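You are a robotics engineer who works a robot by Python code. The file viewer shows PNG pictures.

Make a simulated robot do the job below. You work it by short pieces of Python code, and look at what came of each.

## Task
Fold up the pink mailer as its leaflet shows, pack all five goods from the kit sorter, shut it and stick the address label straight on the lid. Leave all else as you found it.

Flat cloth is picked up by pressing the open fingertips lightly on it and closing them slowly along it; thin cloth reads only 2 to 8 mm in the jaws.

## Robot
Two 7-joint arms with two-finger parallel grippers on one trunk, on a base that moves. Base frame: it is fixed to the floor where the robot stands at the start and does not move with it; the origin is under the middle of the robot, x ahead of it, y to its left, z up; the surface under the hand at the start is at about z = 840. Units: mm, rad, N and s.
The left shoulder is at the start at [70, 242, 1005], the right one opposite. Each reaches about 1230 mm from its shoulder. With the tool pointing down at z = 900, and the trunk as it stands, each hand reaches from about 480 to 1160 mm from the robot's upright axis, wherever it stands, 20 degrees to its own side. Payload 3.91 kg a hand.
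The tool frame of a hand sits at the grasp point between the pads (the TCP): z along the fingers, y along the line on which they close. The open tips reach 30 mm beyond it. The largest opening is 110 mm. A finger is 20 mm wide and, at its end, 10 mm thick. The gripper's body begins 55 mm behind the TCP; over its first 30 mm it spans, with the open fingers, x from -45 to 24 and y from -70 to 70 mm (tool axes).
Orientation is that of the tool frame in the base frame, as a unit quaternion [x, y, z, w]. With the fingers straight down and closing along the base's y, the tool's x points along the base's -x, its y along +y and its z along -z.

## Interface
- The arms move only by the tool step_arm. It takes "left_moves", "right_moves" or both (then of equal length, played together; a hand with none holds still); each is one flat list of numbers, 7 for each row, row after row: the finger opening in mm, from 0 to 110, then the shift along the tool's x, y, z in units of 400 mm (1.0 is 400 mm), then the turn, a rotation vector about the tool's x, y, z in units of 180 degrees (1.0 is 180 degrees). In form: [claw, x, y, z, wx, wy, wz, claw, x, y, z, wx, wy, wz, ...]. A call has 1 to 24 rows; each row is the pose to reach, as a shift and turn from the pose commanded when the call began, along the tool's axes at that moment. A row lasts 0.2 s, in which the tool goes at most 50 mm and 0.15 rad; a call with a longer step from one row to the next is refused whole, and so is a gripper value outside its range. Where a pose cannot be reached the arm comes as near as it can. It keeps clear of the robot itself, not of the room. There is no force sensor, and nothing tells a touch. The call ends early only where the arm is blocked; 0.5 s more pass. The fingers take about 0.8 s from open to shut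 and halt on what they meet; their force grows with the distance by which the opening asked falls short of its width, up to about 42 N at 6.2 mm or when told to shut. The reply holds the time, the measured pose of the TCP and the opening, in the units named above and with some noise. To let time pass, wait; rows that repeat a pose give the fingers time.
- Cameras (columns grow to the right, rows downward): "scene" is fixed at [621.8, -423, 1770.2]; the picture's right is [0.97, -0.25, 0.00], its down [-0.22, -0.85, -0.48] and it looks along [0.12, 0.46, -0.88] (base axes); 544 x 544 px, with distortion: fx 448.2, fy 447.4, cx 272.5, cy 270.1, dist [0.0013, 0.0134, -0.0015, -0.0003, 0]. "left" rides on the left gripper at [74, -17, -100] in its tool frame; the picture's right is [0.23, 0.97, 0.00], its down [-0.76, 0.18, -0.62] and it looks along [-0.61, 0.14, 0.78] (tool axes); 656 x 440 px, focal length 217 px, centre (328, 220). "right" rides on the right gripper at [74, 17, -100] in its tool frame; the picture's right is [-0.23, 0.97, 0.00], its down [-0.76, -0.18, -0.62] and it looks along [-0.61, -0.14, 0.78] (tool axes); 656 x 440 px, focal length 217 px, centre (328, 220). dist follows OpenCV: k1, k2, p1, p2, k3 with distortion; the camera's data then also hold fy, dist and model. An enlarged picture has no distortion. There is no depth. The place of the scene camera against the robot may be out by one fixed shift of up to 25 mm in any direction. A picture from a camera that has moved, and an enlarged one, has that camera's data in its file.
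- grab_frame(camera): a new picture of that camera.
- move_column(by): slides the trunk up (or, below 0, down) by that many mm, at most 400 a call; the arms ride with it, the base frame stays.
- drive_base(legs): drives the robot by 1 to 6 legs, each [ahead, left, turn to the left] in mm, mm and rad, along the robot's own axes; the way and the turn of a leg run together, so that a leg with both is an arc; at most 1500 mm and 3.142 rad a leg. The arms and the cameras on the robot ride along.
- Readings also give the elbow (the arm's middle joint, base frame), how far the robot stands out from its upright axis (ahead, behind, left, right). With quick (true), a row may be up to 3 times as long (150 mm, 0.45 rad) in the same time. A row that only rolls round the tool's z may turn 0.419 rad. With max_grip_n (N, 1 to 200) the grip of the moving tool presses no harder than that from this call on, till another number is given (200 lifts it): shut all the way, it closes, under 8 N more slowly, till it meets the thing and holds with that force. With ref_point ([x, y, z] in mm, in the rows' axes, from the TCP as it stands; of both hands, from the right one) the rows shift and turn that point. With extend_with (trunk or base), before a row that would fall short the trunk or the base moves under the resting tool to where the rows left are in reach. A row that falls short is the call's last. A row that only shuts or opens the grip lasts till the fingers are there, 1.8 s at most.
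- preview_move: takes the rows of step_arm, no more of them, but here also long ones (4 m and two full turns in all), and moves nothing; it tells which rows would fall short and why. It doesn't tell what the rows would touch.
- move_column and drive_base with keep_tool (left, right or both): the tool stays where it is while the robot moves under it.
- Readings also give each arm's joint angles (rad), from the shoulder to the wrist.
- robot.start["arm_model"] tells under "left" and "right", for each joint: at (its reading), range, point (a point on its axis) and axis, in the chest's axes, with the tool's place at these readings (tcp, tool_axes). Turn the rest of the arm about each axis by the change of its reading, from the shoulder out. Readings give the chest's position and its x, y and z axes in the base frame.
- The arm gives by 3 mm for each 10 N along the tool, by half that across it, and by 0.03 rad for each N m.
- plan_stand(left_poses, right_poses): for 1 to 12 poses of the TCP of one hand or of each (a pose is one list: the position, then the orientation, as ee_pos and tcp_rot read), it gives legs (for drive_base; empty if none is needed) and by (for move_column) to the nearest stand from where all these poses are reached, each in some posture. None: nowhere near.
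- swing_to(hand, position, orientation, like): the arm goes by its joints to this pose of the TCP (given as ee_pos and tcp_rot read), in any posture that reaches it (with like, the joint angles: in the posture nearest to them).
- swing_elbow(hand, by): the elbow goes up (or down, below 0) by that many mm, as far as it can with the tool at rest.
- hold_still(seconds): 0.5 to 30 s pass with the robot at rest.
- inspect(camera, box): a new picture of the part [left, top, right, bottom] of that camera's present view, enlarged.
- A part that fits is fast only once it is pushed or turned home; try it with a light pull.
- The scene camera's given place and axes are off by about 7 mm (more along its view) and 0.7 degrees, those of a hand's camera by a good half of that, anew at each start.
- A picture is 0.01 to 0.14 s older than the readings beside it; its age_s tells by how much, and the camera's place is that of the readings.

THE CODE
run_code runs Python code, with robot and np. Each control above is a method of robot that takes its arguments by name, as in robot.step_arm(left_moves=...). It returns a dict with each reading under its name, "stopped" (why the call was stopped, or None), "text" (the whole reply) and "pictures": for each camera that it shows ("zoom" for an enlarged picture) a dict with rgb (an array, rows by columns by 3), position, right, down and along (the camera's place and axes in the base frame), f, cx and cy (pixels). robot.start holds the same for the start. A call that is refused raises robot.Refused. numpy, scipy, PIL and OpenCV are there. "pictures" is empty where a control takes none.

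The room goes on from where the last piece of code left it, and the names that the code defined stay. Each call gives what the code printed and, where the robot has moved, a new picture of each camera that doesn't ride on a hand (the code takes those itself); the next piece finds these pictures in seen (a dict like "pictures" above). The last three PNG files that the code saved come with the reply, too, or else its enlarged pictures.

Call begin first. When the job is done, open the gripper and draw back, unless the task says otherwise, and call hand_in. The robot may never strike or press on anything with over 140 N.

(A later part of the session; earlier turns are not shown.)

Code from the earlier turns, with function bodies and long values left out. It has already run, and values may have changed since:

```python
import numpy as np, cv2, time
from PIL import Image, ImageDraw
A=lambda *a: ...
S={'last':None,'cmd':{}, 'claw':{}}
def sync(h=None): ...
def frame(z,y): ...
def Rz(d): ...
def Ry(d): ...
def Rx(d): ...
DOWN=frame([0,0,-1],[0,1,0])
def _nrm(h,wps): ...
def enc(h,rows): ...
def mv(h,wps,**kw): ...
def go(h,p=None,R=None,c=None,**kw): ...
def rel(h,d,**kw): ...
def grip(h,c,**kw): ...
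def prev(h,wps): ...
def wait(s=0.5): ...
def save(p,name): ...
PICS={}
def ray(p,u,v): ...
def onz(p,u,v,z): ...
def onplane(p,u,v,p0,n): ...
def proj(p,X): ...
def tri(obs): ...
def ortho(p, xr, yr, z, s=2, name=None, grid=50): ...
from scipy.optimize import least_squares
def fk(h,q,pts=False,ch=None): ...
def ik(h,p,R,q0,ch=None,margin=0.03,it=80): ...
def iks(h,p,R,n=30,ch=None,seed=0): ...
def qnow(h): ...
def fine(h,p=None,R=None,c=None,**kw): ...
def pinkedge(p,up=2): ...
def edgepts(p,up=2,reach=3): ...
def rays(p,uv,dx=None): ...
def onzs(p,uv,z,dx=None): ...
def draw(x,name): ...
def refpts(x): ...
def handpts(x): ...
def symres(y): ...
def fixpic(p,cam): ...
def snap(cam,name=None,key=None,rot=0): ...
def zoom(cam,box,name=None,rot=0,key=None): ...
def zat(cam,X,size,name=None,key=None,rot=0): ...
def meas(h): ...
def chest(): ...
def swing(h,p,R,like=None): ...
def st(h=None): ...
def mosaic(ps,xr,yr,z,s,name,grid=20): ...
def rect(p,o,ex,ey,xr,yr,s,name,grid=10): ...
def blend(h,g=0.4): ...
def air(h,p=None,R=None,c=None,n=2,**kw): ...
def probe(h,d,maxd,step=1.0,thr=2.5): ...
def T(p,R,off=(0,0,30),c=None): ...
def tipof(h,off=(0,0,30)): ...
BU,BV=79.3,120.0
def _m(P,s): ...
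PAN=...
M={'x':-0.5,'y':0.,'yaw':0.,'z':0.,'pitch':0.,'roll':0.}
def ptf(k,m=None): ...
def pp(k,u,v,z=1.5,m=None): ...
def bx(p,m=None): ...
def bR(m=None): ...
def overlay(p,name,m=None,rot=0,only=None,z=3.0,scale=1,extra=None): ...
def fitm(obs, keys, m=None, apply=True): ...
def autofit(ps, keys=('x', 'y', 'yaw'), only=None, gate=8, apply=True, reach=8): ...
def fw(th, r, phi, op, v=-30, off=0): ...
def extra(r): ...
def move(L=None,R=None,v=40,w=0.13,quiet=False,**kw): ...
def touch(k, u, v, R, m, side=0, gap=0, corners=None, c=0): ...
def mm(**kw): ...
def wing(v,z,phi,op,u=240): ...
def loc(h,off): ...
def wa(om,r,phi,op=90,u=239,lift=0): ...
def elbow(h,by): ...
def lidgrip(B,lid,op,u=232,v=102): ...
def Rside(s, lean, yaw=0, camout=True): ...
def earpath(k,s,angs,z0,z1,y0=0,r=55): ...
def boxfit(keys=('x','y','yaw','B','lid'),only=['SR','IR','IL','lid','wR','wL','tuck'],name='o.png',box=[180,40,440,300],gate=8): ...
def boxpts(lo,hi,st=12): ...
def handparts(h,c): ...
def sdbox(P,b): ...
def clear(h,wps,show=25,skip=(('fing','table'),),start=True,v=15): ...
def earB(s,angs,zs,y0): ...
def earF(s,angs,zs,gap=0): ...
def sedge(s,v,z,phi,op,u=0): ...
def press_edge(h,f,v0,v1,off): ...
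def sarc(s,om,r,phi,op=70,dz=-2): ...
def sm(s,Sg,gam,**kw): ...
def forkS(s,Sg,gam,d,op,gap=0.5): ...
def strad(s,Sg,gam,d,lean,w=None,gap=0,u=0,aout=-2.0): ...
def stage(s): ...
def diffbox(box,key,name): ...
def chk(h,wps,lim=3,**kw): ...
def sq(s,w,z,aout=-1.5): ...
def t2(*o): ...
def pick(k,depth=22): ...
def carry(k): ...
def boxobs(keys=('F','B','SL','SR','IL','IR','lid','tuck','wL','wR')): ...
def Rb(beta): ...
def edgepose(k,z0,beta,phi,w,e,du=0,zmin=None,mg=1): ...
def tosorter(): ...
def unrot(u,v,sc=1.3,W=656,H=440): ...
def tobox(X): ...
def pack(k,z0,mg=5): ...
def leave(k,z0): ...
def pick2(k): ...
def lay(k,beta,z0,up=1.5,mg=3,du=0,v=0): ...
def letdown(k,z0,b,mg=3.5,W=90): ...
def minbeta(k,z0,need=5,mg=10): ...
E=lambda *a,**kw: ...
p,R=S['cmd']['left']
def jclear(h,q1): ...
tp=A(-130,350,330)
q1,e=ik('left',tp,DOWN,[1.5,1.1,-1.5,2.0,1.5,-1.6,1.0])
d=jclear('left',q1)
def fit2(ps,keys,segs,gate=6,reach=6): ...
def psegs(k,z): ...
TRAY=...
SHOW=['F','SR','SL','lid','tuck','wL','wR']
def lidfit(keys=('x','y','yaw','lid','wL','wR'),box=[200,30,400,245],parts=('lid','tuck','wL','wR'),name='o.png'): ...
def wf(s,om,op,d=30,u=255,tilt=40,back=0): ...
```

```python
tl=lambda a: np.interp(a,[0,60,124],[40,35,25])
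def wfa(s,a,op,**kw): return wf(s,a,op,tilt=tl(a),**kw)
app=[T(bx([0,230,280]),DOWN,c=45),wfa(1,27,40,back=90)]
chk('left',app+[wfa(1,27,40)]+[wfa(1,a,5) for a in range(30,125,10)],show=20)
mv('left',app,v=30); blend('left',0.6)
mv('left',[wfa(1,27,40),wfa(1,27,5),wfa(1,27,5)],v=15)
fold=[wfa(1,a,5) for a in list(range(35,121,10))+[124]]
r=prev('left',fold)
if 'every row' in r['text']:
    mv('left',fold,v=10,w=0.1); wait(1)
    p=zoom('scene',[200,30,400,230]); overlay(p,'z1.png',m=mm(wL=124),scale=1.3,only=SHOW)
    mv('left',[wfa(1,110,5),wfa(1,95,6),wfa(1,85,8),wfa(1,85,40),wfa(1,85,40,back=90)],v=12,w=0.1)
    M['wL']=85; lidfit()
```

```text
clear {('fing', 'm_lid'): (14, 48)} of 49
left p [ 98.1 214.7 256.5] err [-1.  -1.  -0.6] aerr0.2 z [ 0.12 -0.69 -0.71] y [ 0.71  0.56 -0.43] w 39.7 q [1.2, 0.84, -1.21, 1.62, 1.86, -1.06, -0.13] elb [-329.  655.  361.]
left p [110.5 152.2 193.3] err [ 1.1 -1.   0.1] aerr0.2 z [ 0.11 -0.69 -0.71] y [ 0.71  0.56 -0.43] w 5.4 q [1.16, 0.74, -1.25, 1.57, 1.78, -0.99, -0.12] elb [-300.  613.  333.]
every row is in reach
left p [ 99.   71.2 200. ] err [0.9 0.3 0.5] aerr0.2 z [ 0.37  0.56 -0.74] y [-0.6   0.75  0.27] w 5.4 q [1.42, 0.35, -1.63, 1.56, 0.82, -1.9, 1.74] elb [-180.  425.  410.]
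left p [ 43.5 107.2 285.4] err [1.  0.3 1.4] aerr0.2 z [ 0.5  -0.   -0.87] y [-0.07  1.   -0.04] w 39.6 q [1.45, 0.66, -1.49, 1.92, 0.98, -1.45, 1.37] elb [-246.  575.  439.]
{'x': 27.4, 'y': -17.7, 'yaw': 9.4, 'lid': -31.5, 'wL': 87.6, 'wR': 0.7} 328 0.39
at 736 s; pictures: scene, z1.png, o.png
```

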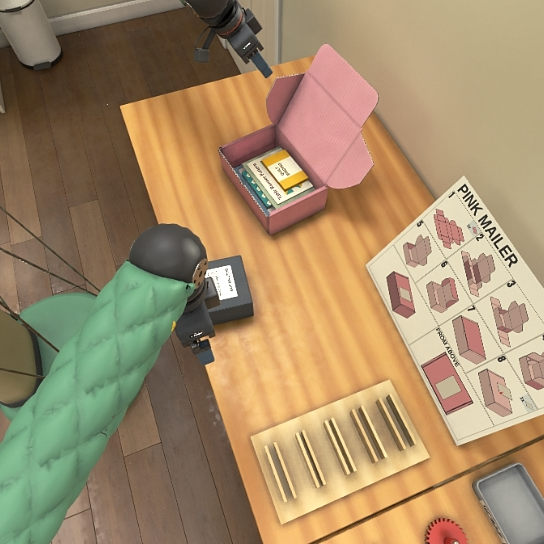

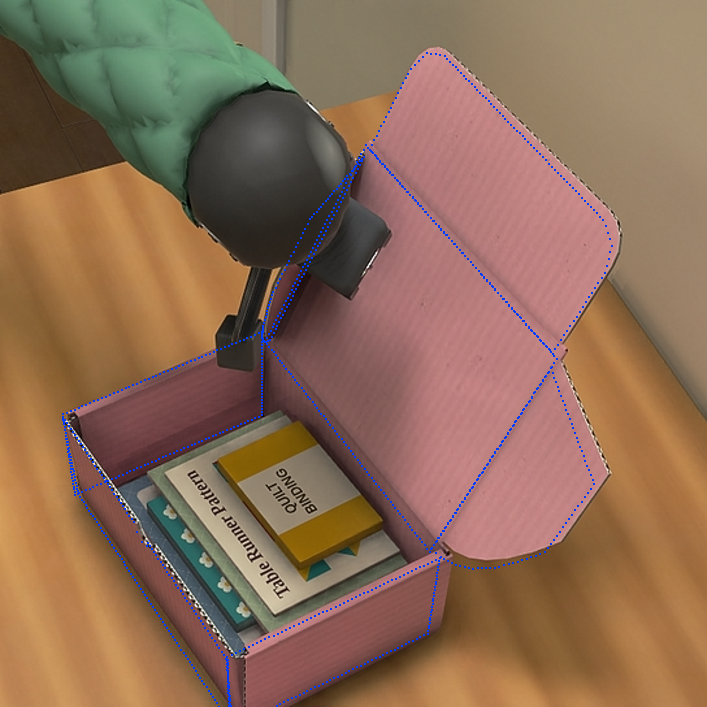

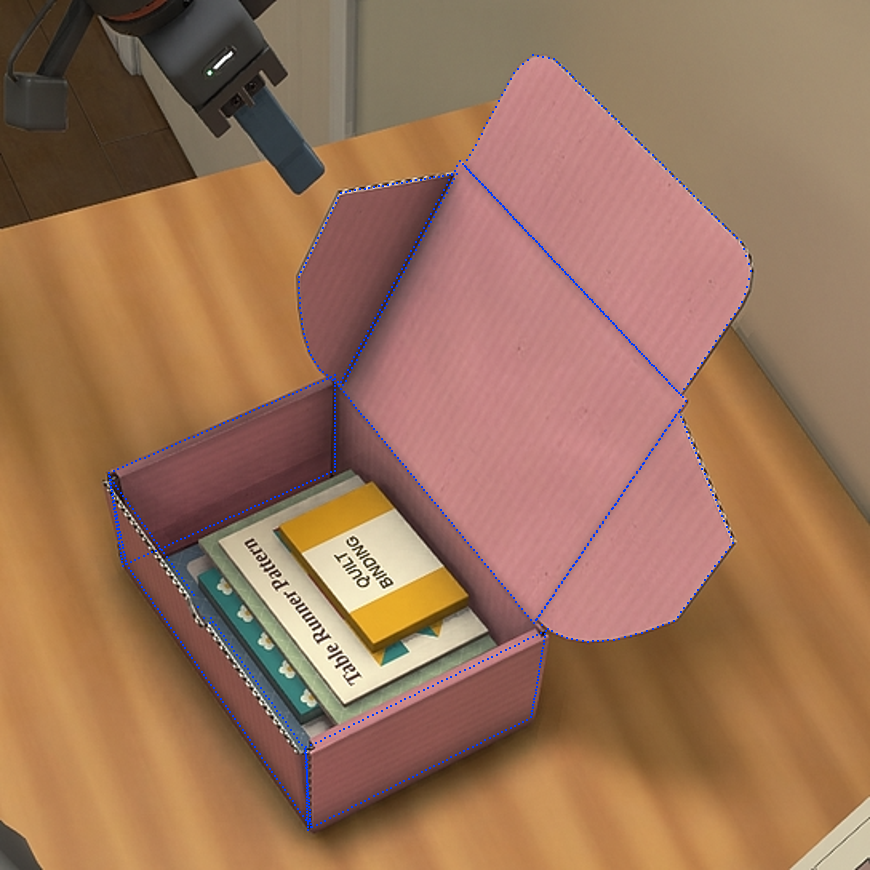

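```python
mv('left',[T(bx([-30,260,260]),DOWN,c=60)],v=30)
boxobs(('F','B','SL','SR','IL','IR','lid','tuck','wL'))
app=[T([-60,-330,290],DOWN,c=45),wfa(-1,3,40,back=90)]
chk('right',app+[wfa(-1,3,40)]+[wfa(-1,a,5) for a in range(10,125,10)],show=25)
mv('right',app,v=30); blend('right',0.6)
mv('right',[wfa(-1,3,40),wfa(-1,3,5),wfa(-1,3,5)],v=15)
fold=[wfa(-1,a,5) for a in list(range(10,121,10))+[124]]
r=prev('right',fold)
if 'every row' in r['text']:
    mv('right',fold,v=10,w=0.1); wait(1)
    mv('right',[wfa(-1,110,5),wfa(-1,95,6),wfa(-1,85,8),wfa(-1,85,40),wfa(-1,85,40,back=90)],v=12,w=0.1)
    mv('right',[T([-120,-380,290],DOWN,c=60)],v=30)
    M['wR']=87; lidfit()
```

```text
left p [-44.1 235.5 289.3] err [ 0.4  1.6 -0.7] aerr0.4 z [-0.01 -0.   -1.  ] y [ 0.  1. -0.] w 59.5 q [1.47, 0.87, -1.45, 1.95, 1.52, -1.63, 1.09] elb [-313.  662.  456.]
clear {('fing', 'm_lid'): (14, 66), ('body', 'leaf'): (6, 36), ('wrist', 'leaf'): (13, 41)} of 67
right p [ 225.3 -218.6  233. ] err [0.  1.7 0.6] aerr0.4 z [-0.43  0.71 -0.56] y [-0.85 -0.09  0.52] w 40.2 q [1.26, 0.38, -0.92, 0.62, 1.92, -1.93, -1.1] elb [-207. -384.  349.]
right p [ 188.  -155.9  180.7] err [ 0.5  0.6 -0.7] aerr0.3 z [-0.42  0.71 -0.57] y [-0.85 -0.08  0.52] w 4.9 q [1.14, 0.41, -0.94, 0.86, 1.94, -1.8, -1.0] elb [-233. -402.  295.]
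every row is in reach
right p [132.5 -77.8 199.1] err [-0.3  1.7  0.1] aerr0.4 z [ 0.5  -0.43 -0.75] y [ 0.34  0.9  -0.29] w 5.0 q [1.21, 0.47, -1.33, 1.63, 0.52, -1.78, 1.24] elb [-237. -426.  321.]
right p [  93.2 -128.8  284.6] err [-0.5  1.3 -0.7] aerr0.3 z [ 0.44  0.15 -0.88] y [-0.24  0.97  0.04] w 40.4 q [1.2, 0.72, -1.13, 1.82, 1.04, -1.42, 0.75] elb [-303. -544.  347.]
right p [-120.2 -380.1  318.3] err [-0.2 -0.1 -1.7] aerr0.1 z [ 0.  0. -1.] y [0. 1. 0.] w 60.3 q [1.15, 1.21, -1.02, 2.07, 1.5, -1.77, 0.8] elb [-500. -704.  418.]
{'x': 29.2, 'y': -14.3, 'yaw': 9.3, 'lid': -30.0, 'wL': 86.5, 'wR': 58.9} 340 0.37
at 760 s; pictures: scene, o.png
```

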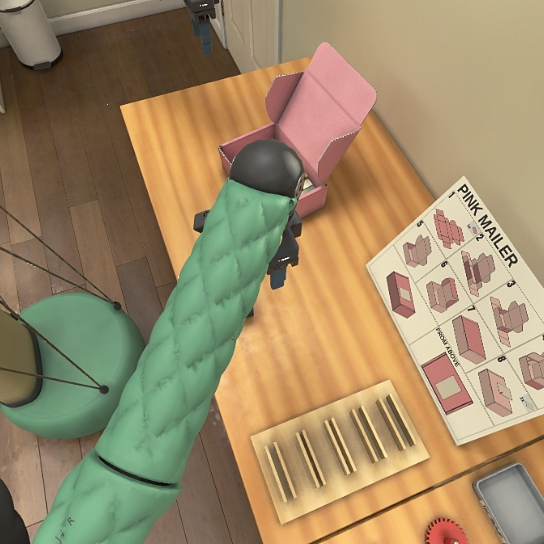

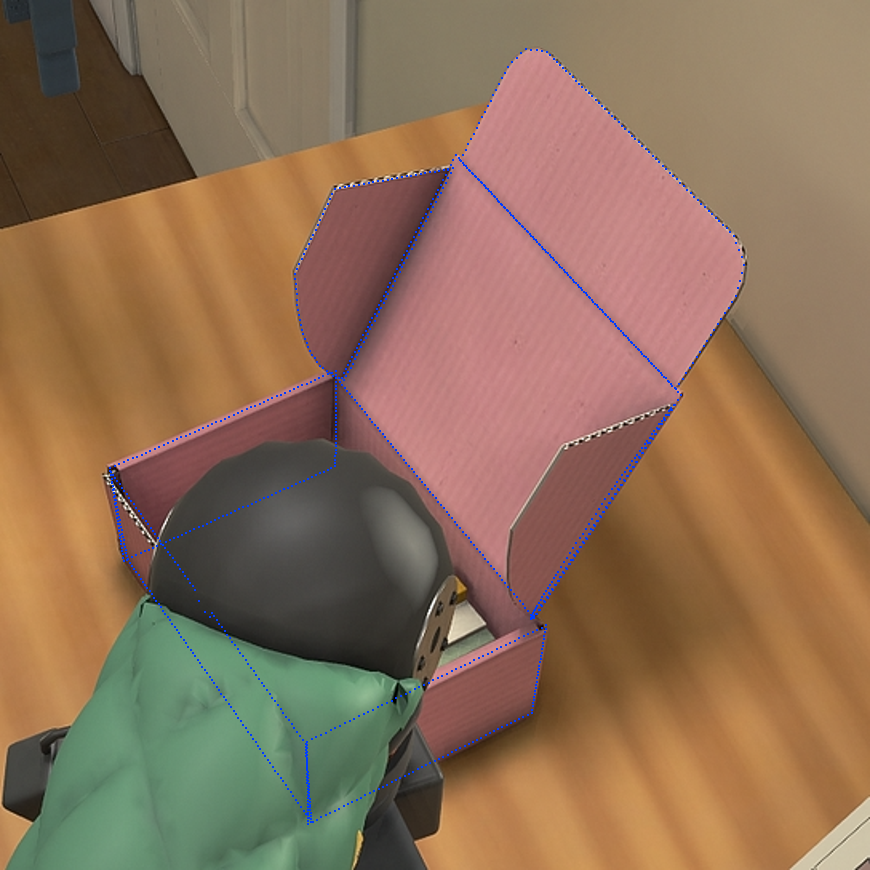

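```python
pa=PICS['a']; f=lambda u,v:((u+.5)/1.6-.5,(v+.5)/1.6-.5)
M['wR']=87
fitm([(pa,*f(564,447),'wR',283,-184,1.5),(pa,*f(510,531),'wR',229,-184,1.5),(pa,*f(335,187),'wL',283,184,1.5),(pa,*f(295,270),'wL',229,184,1.5)],['wR','wL'])
boxobs()
s=snap('scene'); a=s['rgb'].astype(int); b=PICS['s0']['rgb'].astype(int)
Image.fromarray(np.concatenate([a,np.clip(np.abs(a-b)*3,0,255)],1).astype(np.uint8)).save('d.png')
```

```text
{'wR': 86.7, 'wL': 86.4} [-0.6  0.2  0.5 -0.1 -0.9  0.2 -0.9  1.3]
at 760 s; pictures: d.png
```

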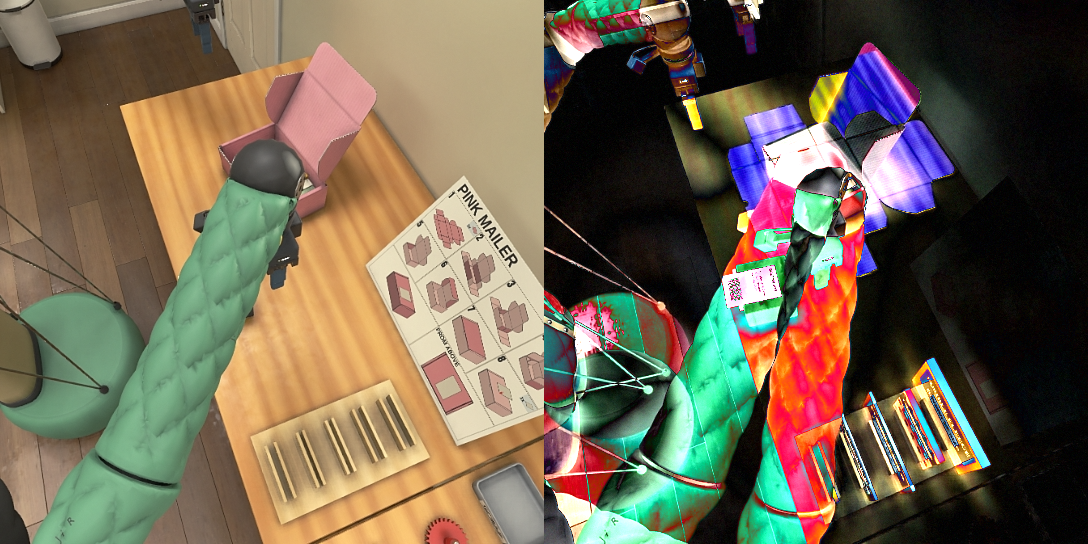

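```python
def tf_(al,op,lid=None,d=42,back=0,v=20):
    m=mm(tuck=al); 
    if lid is not None: m['lid']=lid
    Rk,t=ptf('tuck',m); R=Rk@Ry(90)@Rz(-90)@DOWN
    return T(Rk@A(316+d,v,1.5)+t-R[:,2]*back,R,(0,0,30),op)
print(tf_(25,5)[1].round(2))
boxobs(('F','B','SL','SR','IL','IR','lid','wL','wR'))
l0=M['lid']
app=[T(bx([40,170,340]),Rz(-45)@DOWN,c=70),tf_(22,70,back=70)]
fold=[tf_(a,5,l0+6*(a-22)/90) for a in list(range(30,111,10))+[112]]
chk('left',app+[tf_(22,70),tf_(22,5)]+fold,show=25)
prev('left',app+[tf_(22,70)]+fold)
mv('left',app,v=30); blend('left',0.6)
p=snap('left'); overlay(p,'z1.png',rot=180,only=SHOW)
```

```text
[[-0.16  0.98 -0.08]
 [ 0.99  0.16 -0.01]
 [ 0.   -0.08 -1.  ]]
clear {} of 49
every row is in reach
left p [199.5  31.9 357.9] err [ 0.4 -1.9 -0.5] aerr0.6 z [-0.14 -0.02 -0.99] y [ 0.98  0.16 -0.14] w 69.7 q [1.56, 0.25, -1.39, 1.04, 1.58, -1.79, -0.6] elb [-162.  370.  489.]
at 764 s; pictures: scene, z1.png
```

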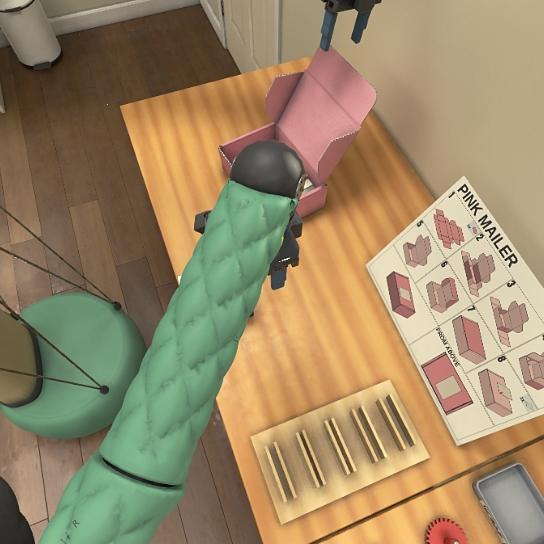

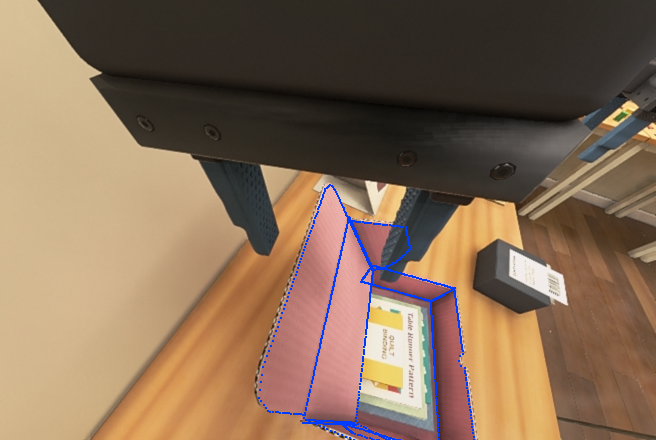

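```python
mv('left',[tf_(22,85,back=60),tf_(22,85)],v=15)
mv('left',[tf_(22,50),tf_(22,25),tf_(22,10),tf_(22,4),tf_(22,4)],v=15)
fold=[tf_(a,4,l0+6*(a-22)/90) for a in list(range(30,111,10))+[113]]
mv('left',fold[:5],v=10,w=0.1)
p=zoom('scene',[200,20,420,240]); overlay(p,'z2.png',m=mm(tuck=70,lid=l0+3),scale=1.3,only=SHOW)
mv('left',fold[5:],v=10,w=0.1); wait(1)
p=zoom('scene',[200,20,420,240]); overlay(p,'z1.png',m=mm(tuck=113,lid=l0+6),scale=1.3,only=SHOW)
mv('left',[tf_(a,4,l0+6) for a in [100,90,80]],v=10,w=0.1)
M.update(tuck=80,lid=l0+6)
p=snap('left'); overlay(p,'z3.png',rot=180,only=SHOW,scale=1.3)
```

```text
left p [191.1  34.3 289.2] err [1.4 2.1 0.2] aerr0.3 z [-0.13 -0.03 -0.99] y [ 0.98  0.16 -0.14] w 84.6 q [1.51, 0.28, -1.46, 1.09, 1.59, -1.69, -0.58] elb [-166.  381.  462.]
left p [190.8  33.  290.7] err [1.1 0.8 1.7] aerr0.4 z [-0.14 -0.02 -0.99] y [ 0.98  0.16 -0.14] w 2.1 q [1.51, 0.27, -1.46, 1.08, 1.6, -1.69, -0.58] elb [-163.  380.  463.]
left p [124.6  21.9 275.8] err [0.9 0.4 1.7] aerr0.4 z [ 0.68  0.1  -0.73] y [0.72 0.12 0.68] w 3.6 q [1.53, 0.45, -1.66, 1.72, 0.75, -1.41, -0.02] elb [-190.  471.  470.]
left p [ 96.2  17.9 230. ] err [1.7 1.3 3.9] aerr1.0 z [0.99 0.16 0.  ] y [-0.    0.01  1.  ] w 5.1 q [1.46, 0.4, -1.93, 1.79, -0.19, -1.62, 0.38] elb [-186.  450.  422.]
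left p [107.4  19.7 266.2] err [0.7 1.1 1.1] aerr0.2 z [ 0.82  0.13 -0.55] y [0.55 0.09 0.83] w 3.2 q [1.51, 0.45, -1.72, 1.8, 0.48, -1.45, 0.12] elb [-191.  473.  460.]
at 775 s; pictures: scene, z2.png, z1.png, z3.png
```

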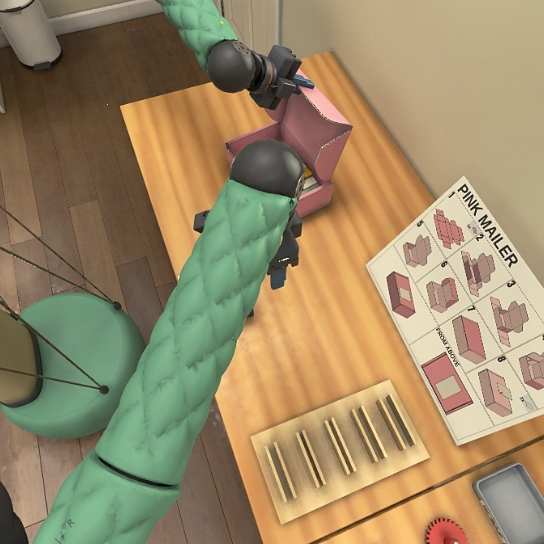

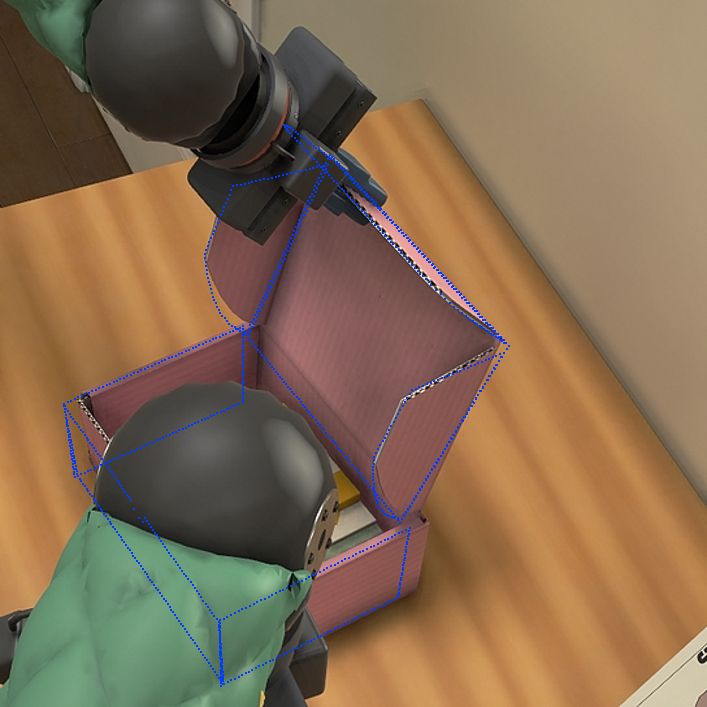

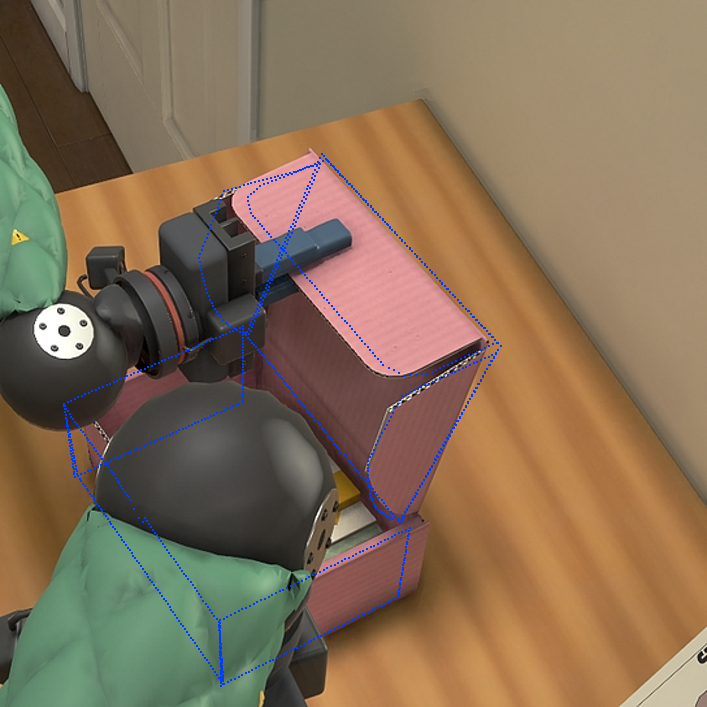

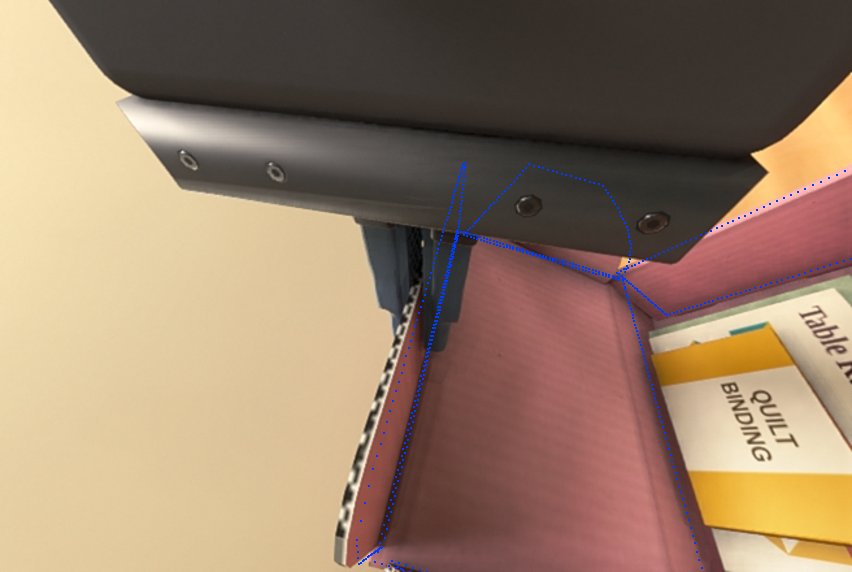

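```python
mv('left',[tf_(70,8),tf_(70,50),tf_(70,50,back=70)],v=12)
mv('right',[T([-230,-430,260],DOWN,c=60)],v=30)
M.update(x=40,y=-12.5,tuck=68,lid=-24)
lidfit(keys=('x','y','yaw','lid','tuck','wL'),parts=('lid','tuck','wL'),box=[200,30,400,245])
p=snap('left'); overlay(p,'z3.png',rot=180,only=SHOW,scale=1.3,z=1.5)
```

```text
left p [ 66.4  13.  324.2] err [1.7 1.2 0.8] aerr0.2 z [ 0.71  0.11 -0.69] y [0.68 0.11 0.72] w 49.8 q [1.57, 0.47, -1.63, 1.87, 0.74, -1.54, 0.05] elb [-192.  485.  491.]
right p [-231.4 -428.4  287.6] err [-1.4  1.6 -2.4] aerr0.2 z [ 0. -0. -1.] y [ 0.  1. -0.] w 60.3 q [1.04, 1.47, -1.03, 2.26, 1.52, -1.6, 0.77] elb [-624. -742.  467.]
{'x': 44.6, 'y': -11.2, 'yaw': 9.2, 'lid': -21.2, 'tuck': 67.8, 'wL': 89.4} 283 0.62
at 779 s; pictures: scene, o.png, z3.png
```

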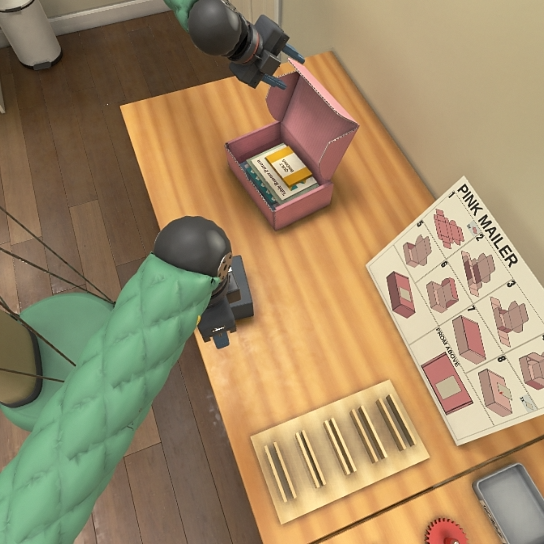

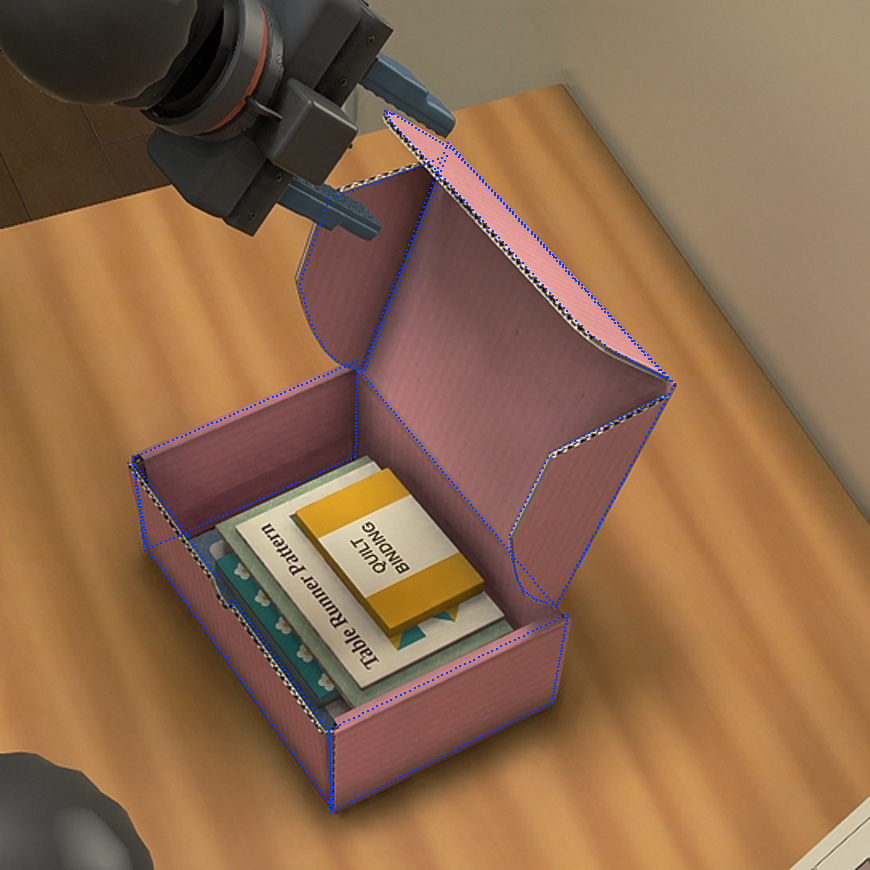

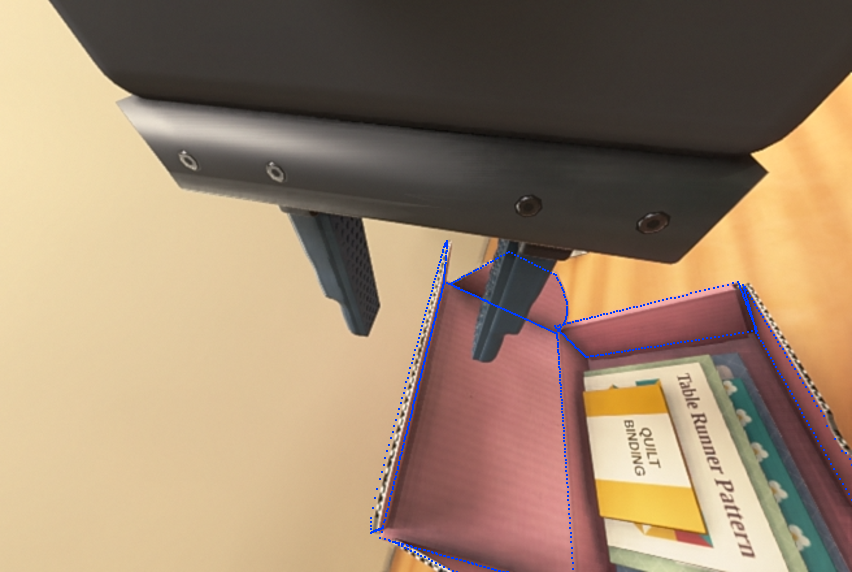

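```python
M.update(wL=87,tuck=69)
def RA(th):
    z=A([np.interp(th,[0,30,60,111],c) for c in ([0,-0.2,-0.4,-0.55],[-0.35,-0.5,-0.6,-0.7],[-0.94,-0.84,-0.7,-0.45])])
    return bR()@frame(z,[1,0,0])
def lidA(th,gap=0,r=118,v=40): return touch('lid',161.6+r,v,RA(th),mm(B=90,lid=90-th),gap=gap)
boxobs()
app=[T(bx([10,150,330]),Rside(1,20,0),c=0),T(bx([150,230,280]),RA(90)),(lidA(111,25)[0]+bR()@A(10,110,30),RA(111),0),lidA(111,15)]
chk('left',app,show=25)
mv('left',app,v=25); blend('left',0.6)
mv('left',[lidA(t) for t in range(110,74,-5)],v=8,w=0.08)
M['lid']=15
lidfit(keys=('x','y','yaw','lid'),parts=('lid','tuck','wR'))
zoom('scene',[290,140,360,210],'z1.png')
p=snap('left','z3.png',rot=180)
```

```text
clear {('fing', 'm_lid'): (15, 38), ('fing', 'm_wL'): (22, 33), ('body', 'm_lid'): (19, 38), ('body', 'm_tuck'): (22, 38), ('body', 'm_wL'): (22, 38)} of 39
left p [194.3  77.2 191.1] err [0.1 1.9 1.1] aerr0.4 z [-0.43 -0.78 -0.45] y [ 0.9  -0.33 -0.29] w 0.0 q [1.21, 0.32, -1.16, 0.81, 2.22, -1.61, -1.31] elb [-200.  411.  322.]
left p [109.7  48.6 220.2] err [ 1.4 -0.  -0.2] aerr0.4 z [-0.34 -0.7  -0.63] y [ 0.93 -0.17 -0.31] w 0.0 q [1.22, 0.5, -1.25, 1.29, 2.09, -1.36, -0.94] elb [-225.  498.  336.]
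{'x': 31.0, 'y': -18.0, 'yaw': 9.9, 'lid': 5.9} 258 0.5
at 789 s; pictures: scene, o.png, z1.png, z3.png
```

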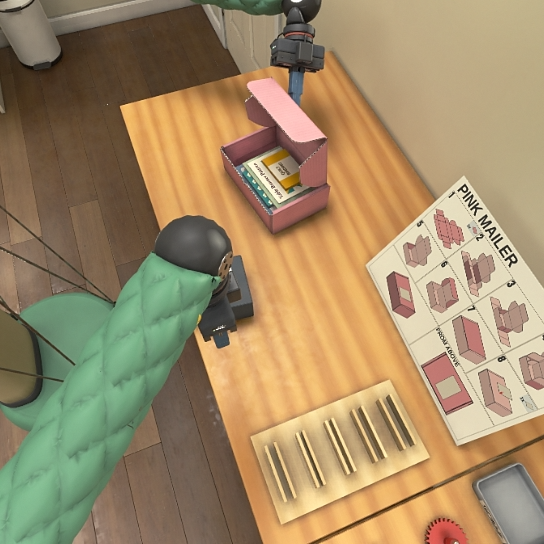

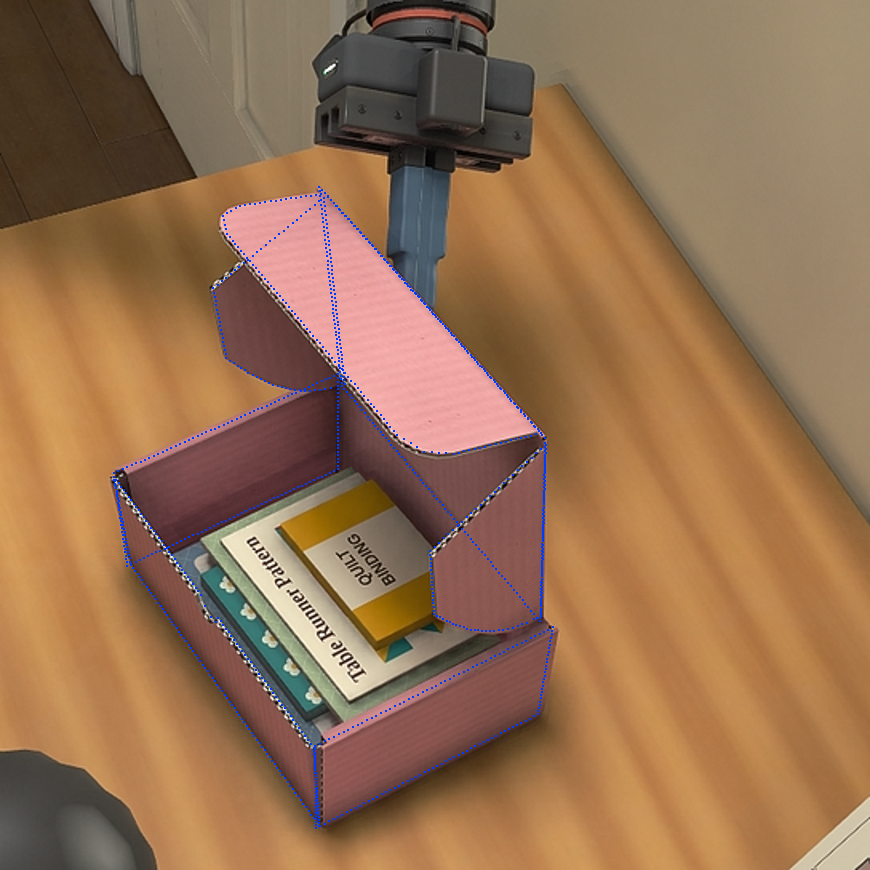

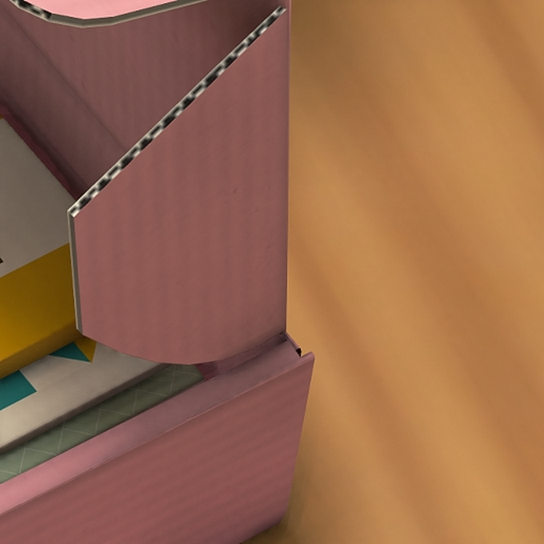

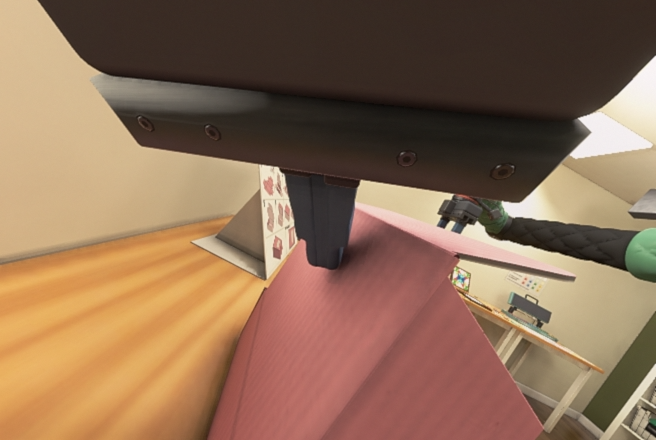

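```python
boxobs()
RB=bR()@Ry(-50)@Rz(90)@DOWN
def stop(gap): return touch('F',-BU-16,10,RB,mm(F=90),gap=gap)
app=[T(bx([-150,-100,170]),bR()@Ry(-25)@Rz(60)@DOWN,c=0),T(bx([-130,10,80]),RB),stop(12)]
chk('right',app+[stop(0)],show=25,lim=-2)
mv('right',app,v=25); blend('right',0.6)
mv('right',[stop(0.5)],v=4)
zat('scene',bx([65,-112,88]),40,'z1.png'); zat('scene',bx([65,112,88]),40,'z2.png')
p=snap('right','z3.png',rot=180)
```

```text
clear {('fing', 'm_F'): (-1, 38), ('body', 'table'): (20, 38)} of 39
right p [-90.  -29.9  27.9] err [ 0.7 -0.7 -0.9] aerr0.3 z [ 0.76  0.13 -0.64] y [-0.63 -0.11 -0.77] w 0.0 q [0.93, 0.71, -1.57, 2.08, 0.05, -1.23, -0.13] elb [-355. -536.  231.]
right p [-79.1 -25.8  27.6] err [ 0.3  1.5 -1.2] aerr0.3 z [ 0.76  0.13 -0.64] y [-0.63 -0.11 -0.77] w 0.0 q [0.94, 0.7, -1.57, 2.06, 0.07, -1.22, -0.14] elb [-352. -532.  236.]
at 796 s; pictures: scene, z1.png, z2.png, z3.png
```

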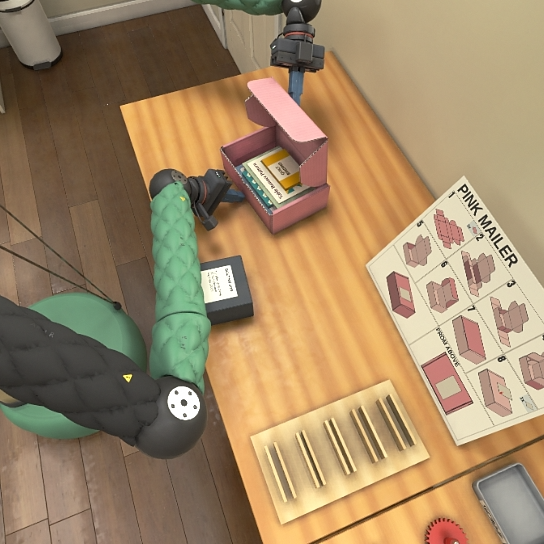

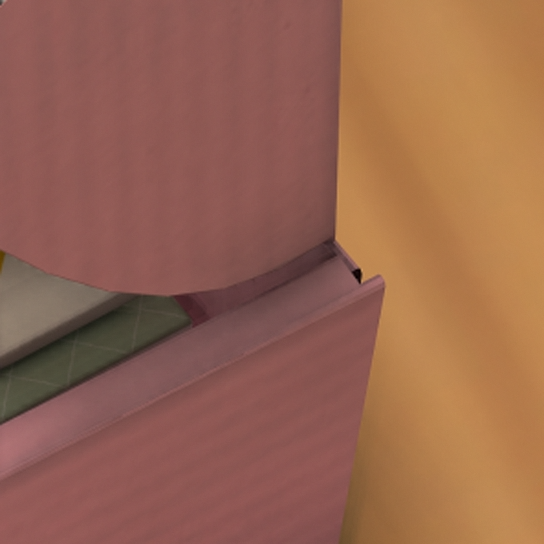

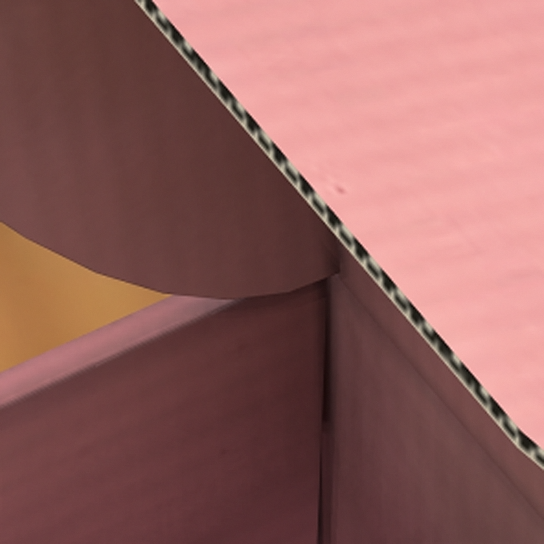

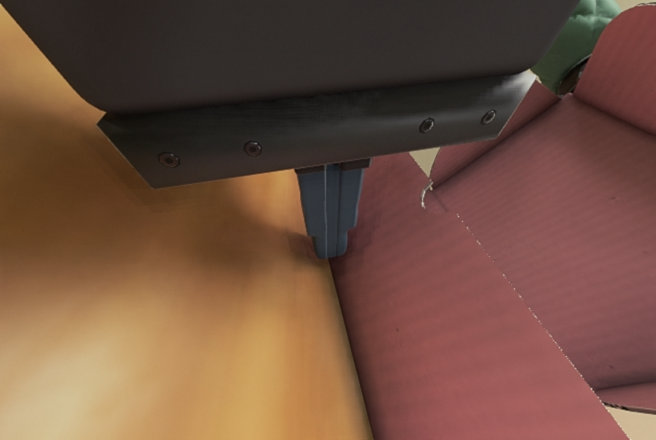

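```python
for t in [80,74,68,62]:
    mv('left',[lidA(t,v=35)],v=6,w=0.08); st('right')
M['lid']=28
lidfit(keys=('x','y','yaw','lid'),parts=('lid','tuck','wR'))
zat('scene',bx([45,-112,88]),50,'z1.png')
p=snap('right','z3.png',rot=180)
```

```text
left p [105.8  42.  220.9] err [ 0.7  1.5 -0.4] aerr0.1 z [-0.34 -0.72 -0.61] y [ 0.93 -0.18 -0.32] w 0.0 q [1.21, 0.49, -1.24, 1.3, 2.1, -1.35, -0.93] elb [-226.  494.  332.]
right p [-79.1 -25.8  27.5] err [ 0.3  1.5 -1.3] aerr0.3 z [ 0.76  0.13 -0.64] y [-0.63 -0.11 -0.77] w 0.0 q [0.94, 0.7, -1.57, 2.06, 0.07, -1.22, -0.14] elb [-352. -532.  236.]
left p [ 94.   37.4 220.3] err [1.2 0.3 0.3] aerr0.3 z [-0.33 -0.7  -0.63] y [ 0.94 -0.16 -0.31] w 0.0 q [1.21, 0.5, -1.26, 1.35, 2.07, -1.33, -0.88] elb [-230.  500.  334.]
right p [-79.2 -26.   27.5] err [ 0.1  1.3 -1.3] aerr0.3 z [ 0.76  0.13 -0.64] y [-0.63 -0.11 -0.77] w 0.0 q [0.94, 0.7, -1.57, 2.06, 0.07, -1.22, -0.14] elb [-352. -532.  236.]
left p [ 82.6  34.4 215.9] err [ 1.8 -0.  -1.1] aerr0.4 z [-0.31 -0.69 -0.66] y [ 0.94 -0.13 -0.31] w 0.0 q [1.22, 0.52, -1.29, 1.4, 2.05, -1.29, -0.83] elb [-233.  514.  338.]
right p [-79.3 -25.7  27.6] err [ 0.1  1.5 -1.2] aerr0.3 z [ 0.76  0.13 -0.64] y [-0.63 -0.11 -0.77] w 0.0 q [0.94, 0.7, -1.56, 2.06, 0.07, -1.22, -0.14] elb [-352. -529.  234.]
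left p [ 70.5  31.7 211.9] err [ 1.2 -0.2 -0.6] aerr0.2 z [-0.29 -0.66 -0.69] y [ 0.95 -0.1  -0.3 ] w 0.0 q [1.23, 0.54, -1.31, 1.44, 2.01, -1.27, -0.79] elb [-233.  517.  342.]
right p [-79.3 -25.8  27.6] err [ 0.1  1.4 -1.2] aerr0.3 z [ 0.76  0.13 -0.64] y [-0.63 -0.11 -0.77] w 0.0 q [0.94, 0.7, -1.56, 2.06, 0.07, -1.22, -0.14] elb [-352. -529.  234.]
{'x': 29.7, 'y': -17.5, 'yaw': 10.6, 'lid': 25.9} 262 0.61
at 800 s; pictures: scene, o.png, z1.png, z3.png
```

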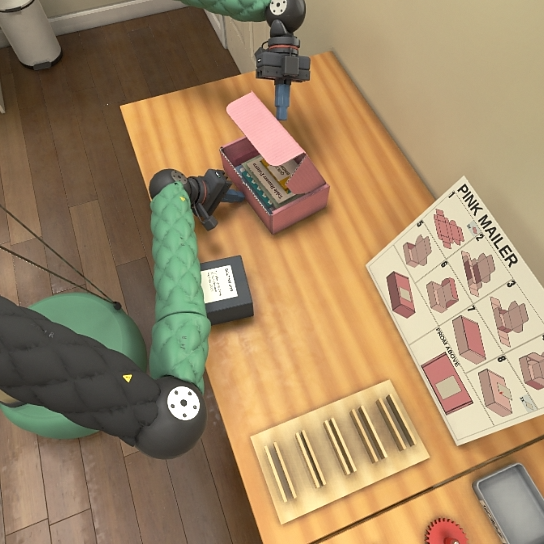

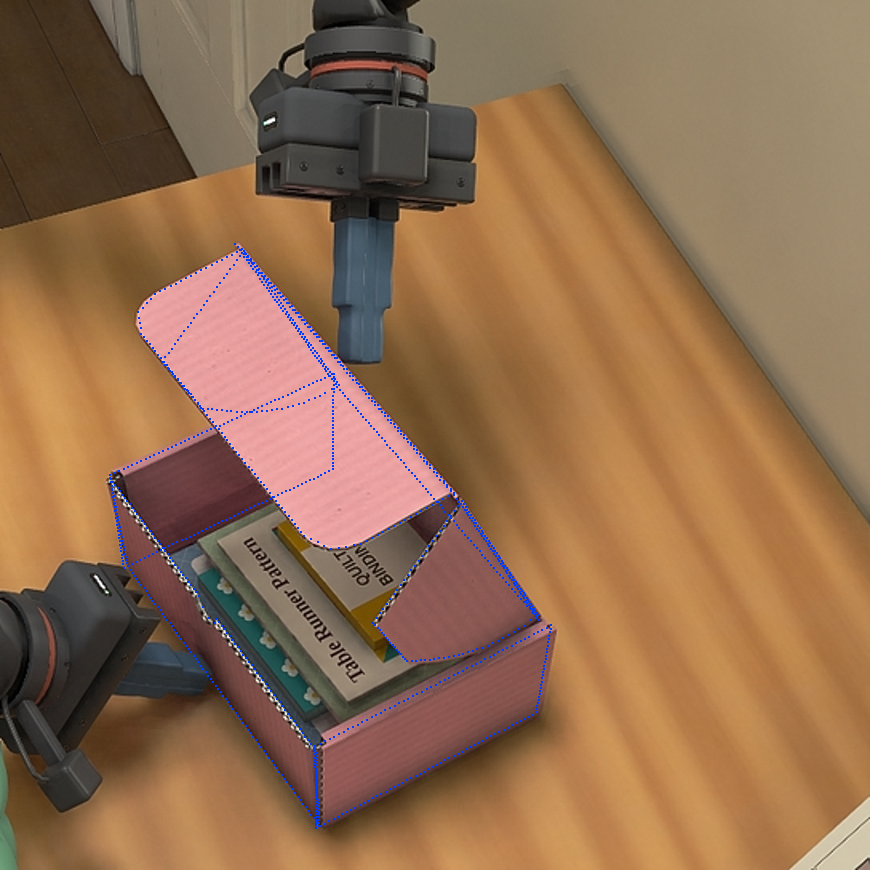

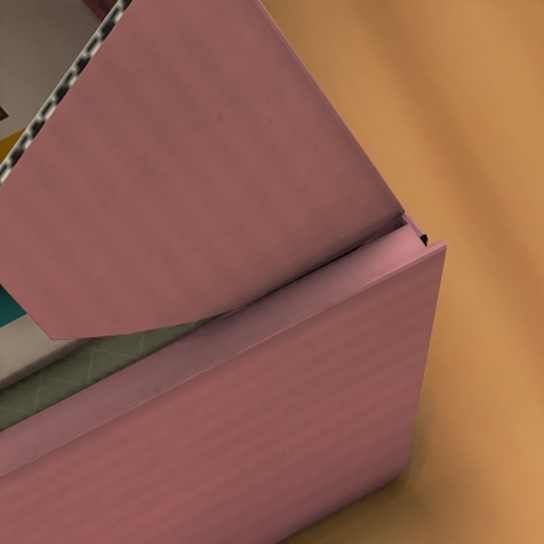

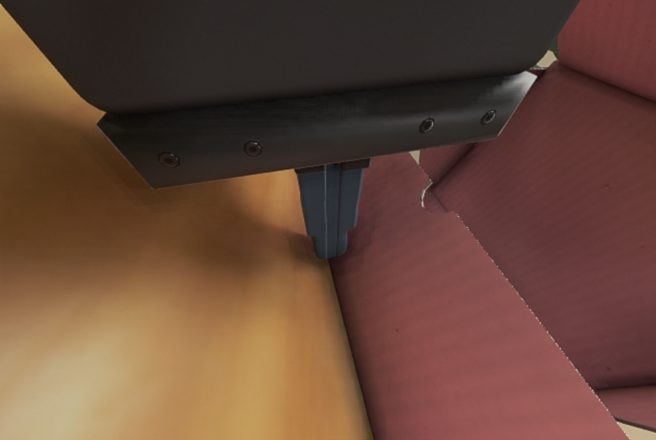

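```python
for t in [56,50,44]:
    mv('left',[lidA(t,v=30)],v=6,w=0.08)
st('right')
M['lid']=45
lidfit(keys=('x','y','yaw','lid'),parts=('lid','tuck','wR'))
zat('scene',bx([0,-112,88]),70,'z1.png')
p=snap('left','z3.png',rot=180)
```

```text
left p [ 58.7  25.9 208.1] err [1.6 0.4 1. ] aerr0.3 z [-0.26 -0.64 -0.72] y [ 0.95 -0.06 -0.29] w 0.0 q [1.23, 0.55, -1.32, 1.49, 1.96, -1.24, -0.71] elb [-236.  524.  344.]
left p [ 47.9  23.  200.1] err [ 1.4 -0.1 -0.6] aerr0.2 z [-0.23 -0.62 -0.75] y [ 0.96 -0.02 -0.27] w 0.0 q [1.25, 0.56, -1.36, 1.54, 1.92, -1.2, -0.66] elb [-234.  529.  355.]
left p [ 38.7  20.4 193.6] err [ 2.2 -0.4  0.4] aerr0.5 z [-0.19 -0.6  -0.78] y [ 0.97  0.01 -0.24] w 0.0 q [1.25, 0.57, -1.39, 1.58, 1.85, -1.16, -0.6] elb [-237.  533.  354.]
right p [-79.4 -25.8  27.6] err [-0.   1.4 -1.2] aerr0.3 z [ 0.76  0.13 -0.64] y [-0.63 -0.11 -0.77] w 0.0 q [0.94, 0.7, -1.57, 2.06, 0.07, -1.22, -0.14] elb [-352. -529.  234.]
{'x': 31.4, 'y': -14.1, 'yaw': 10.5, 'lid': 44.9} 204 0.36
at 803 s; pictures: scene, o.png, z1.png, z3.png
```

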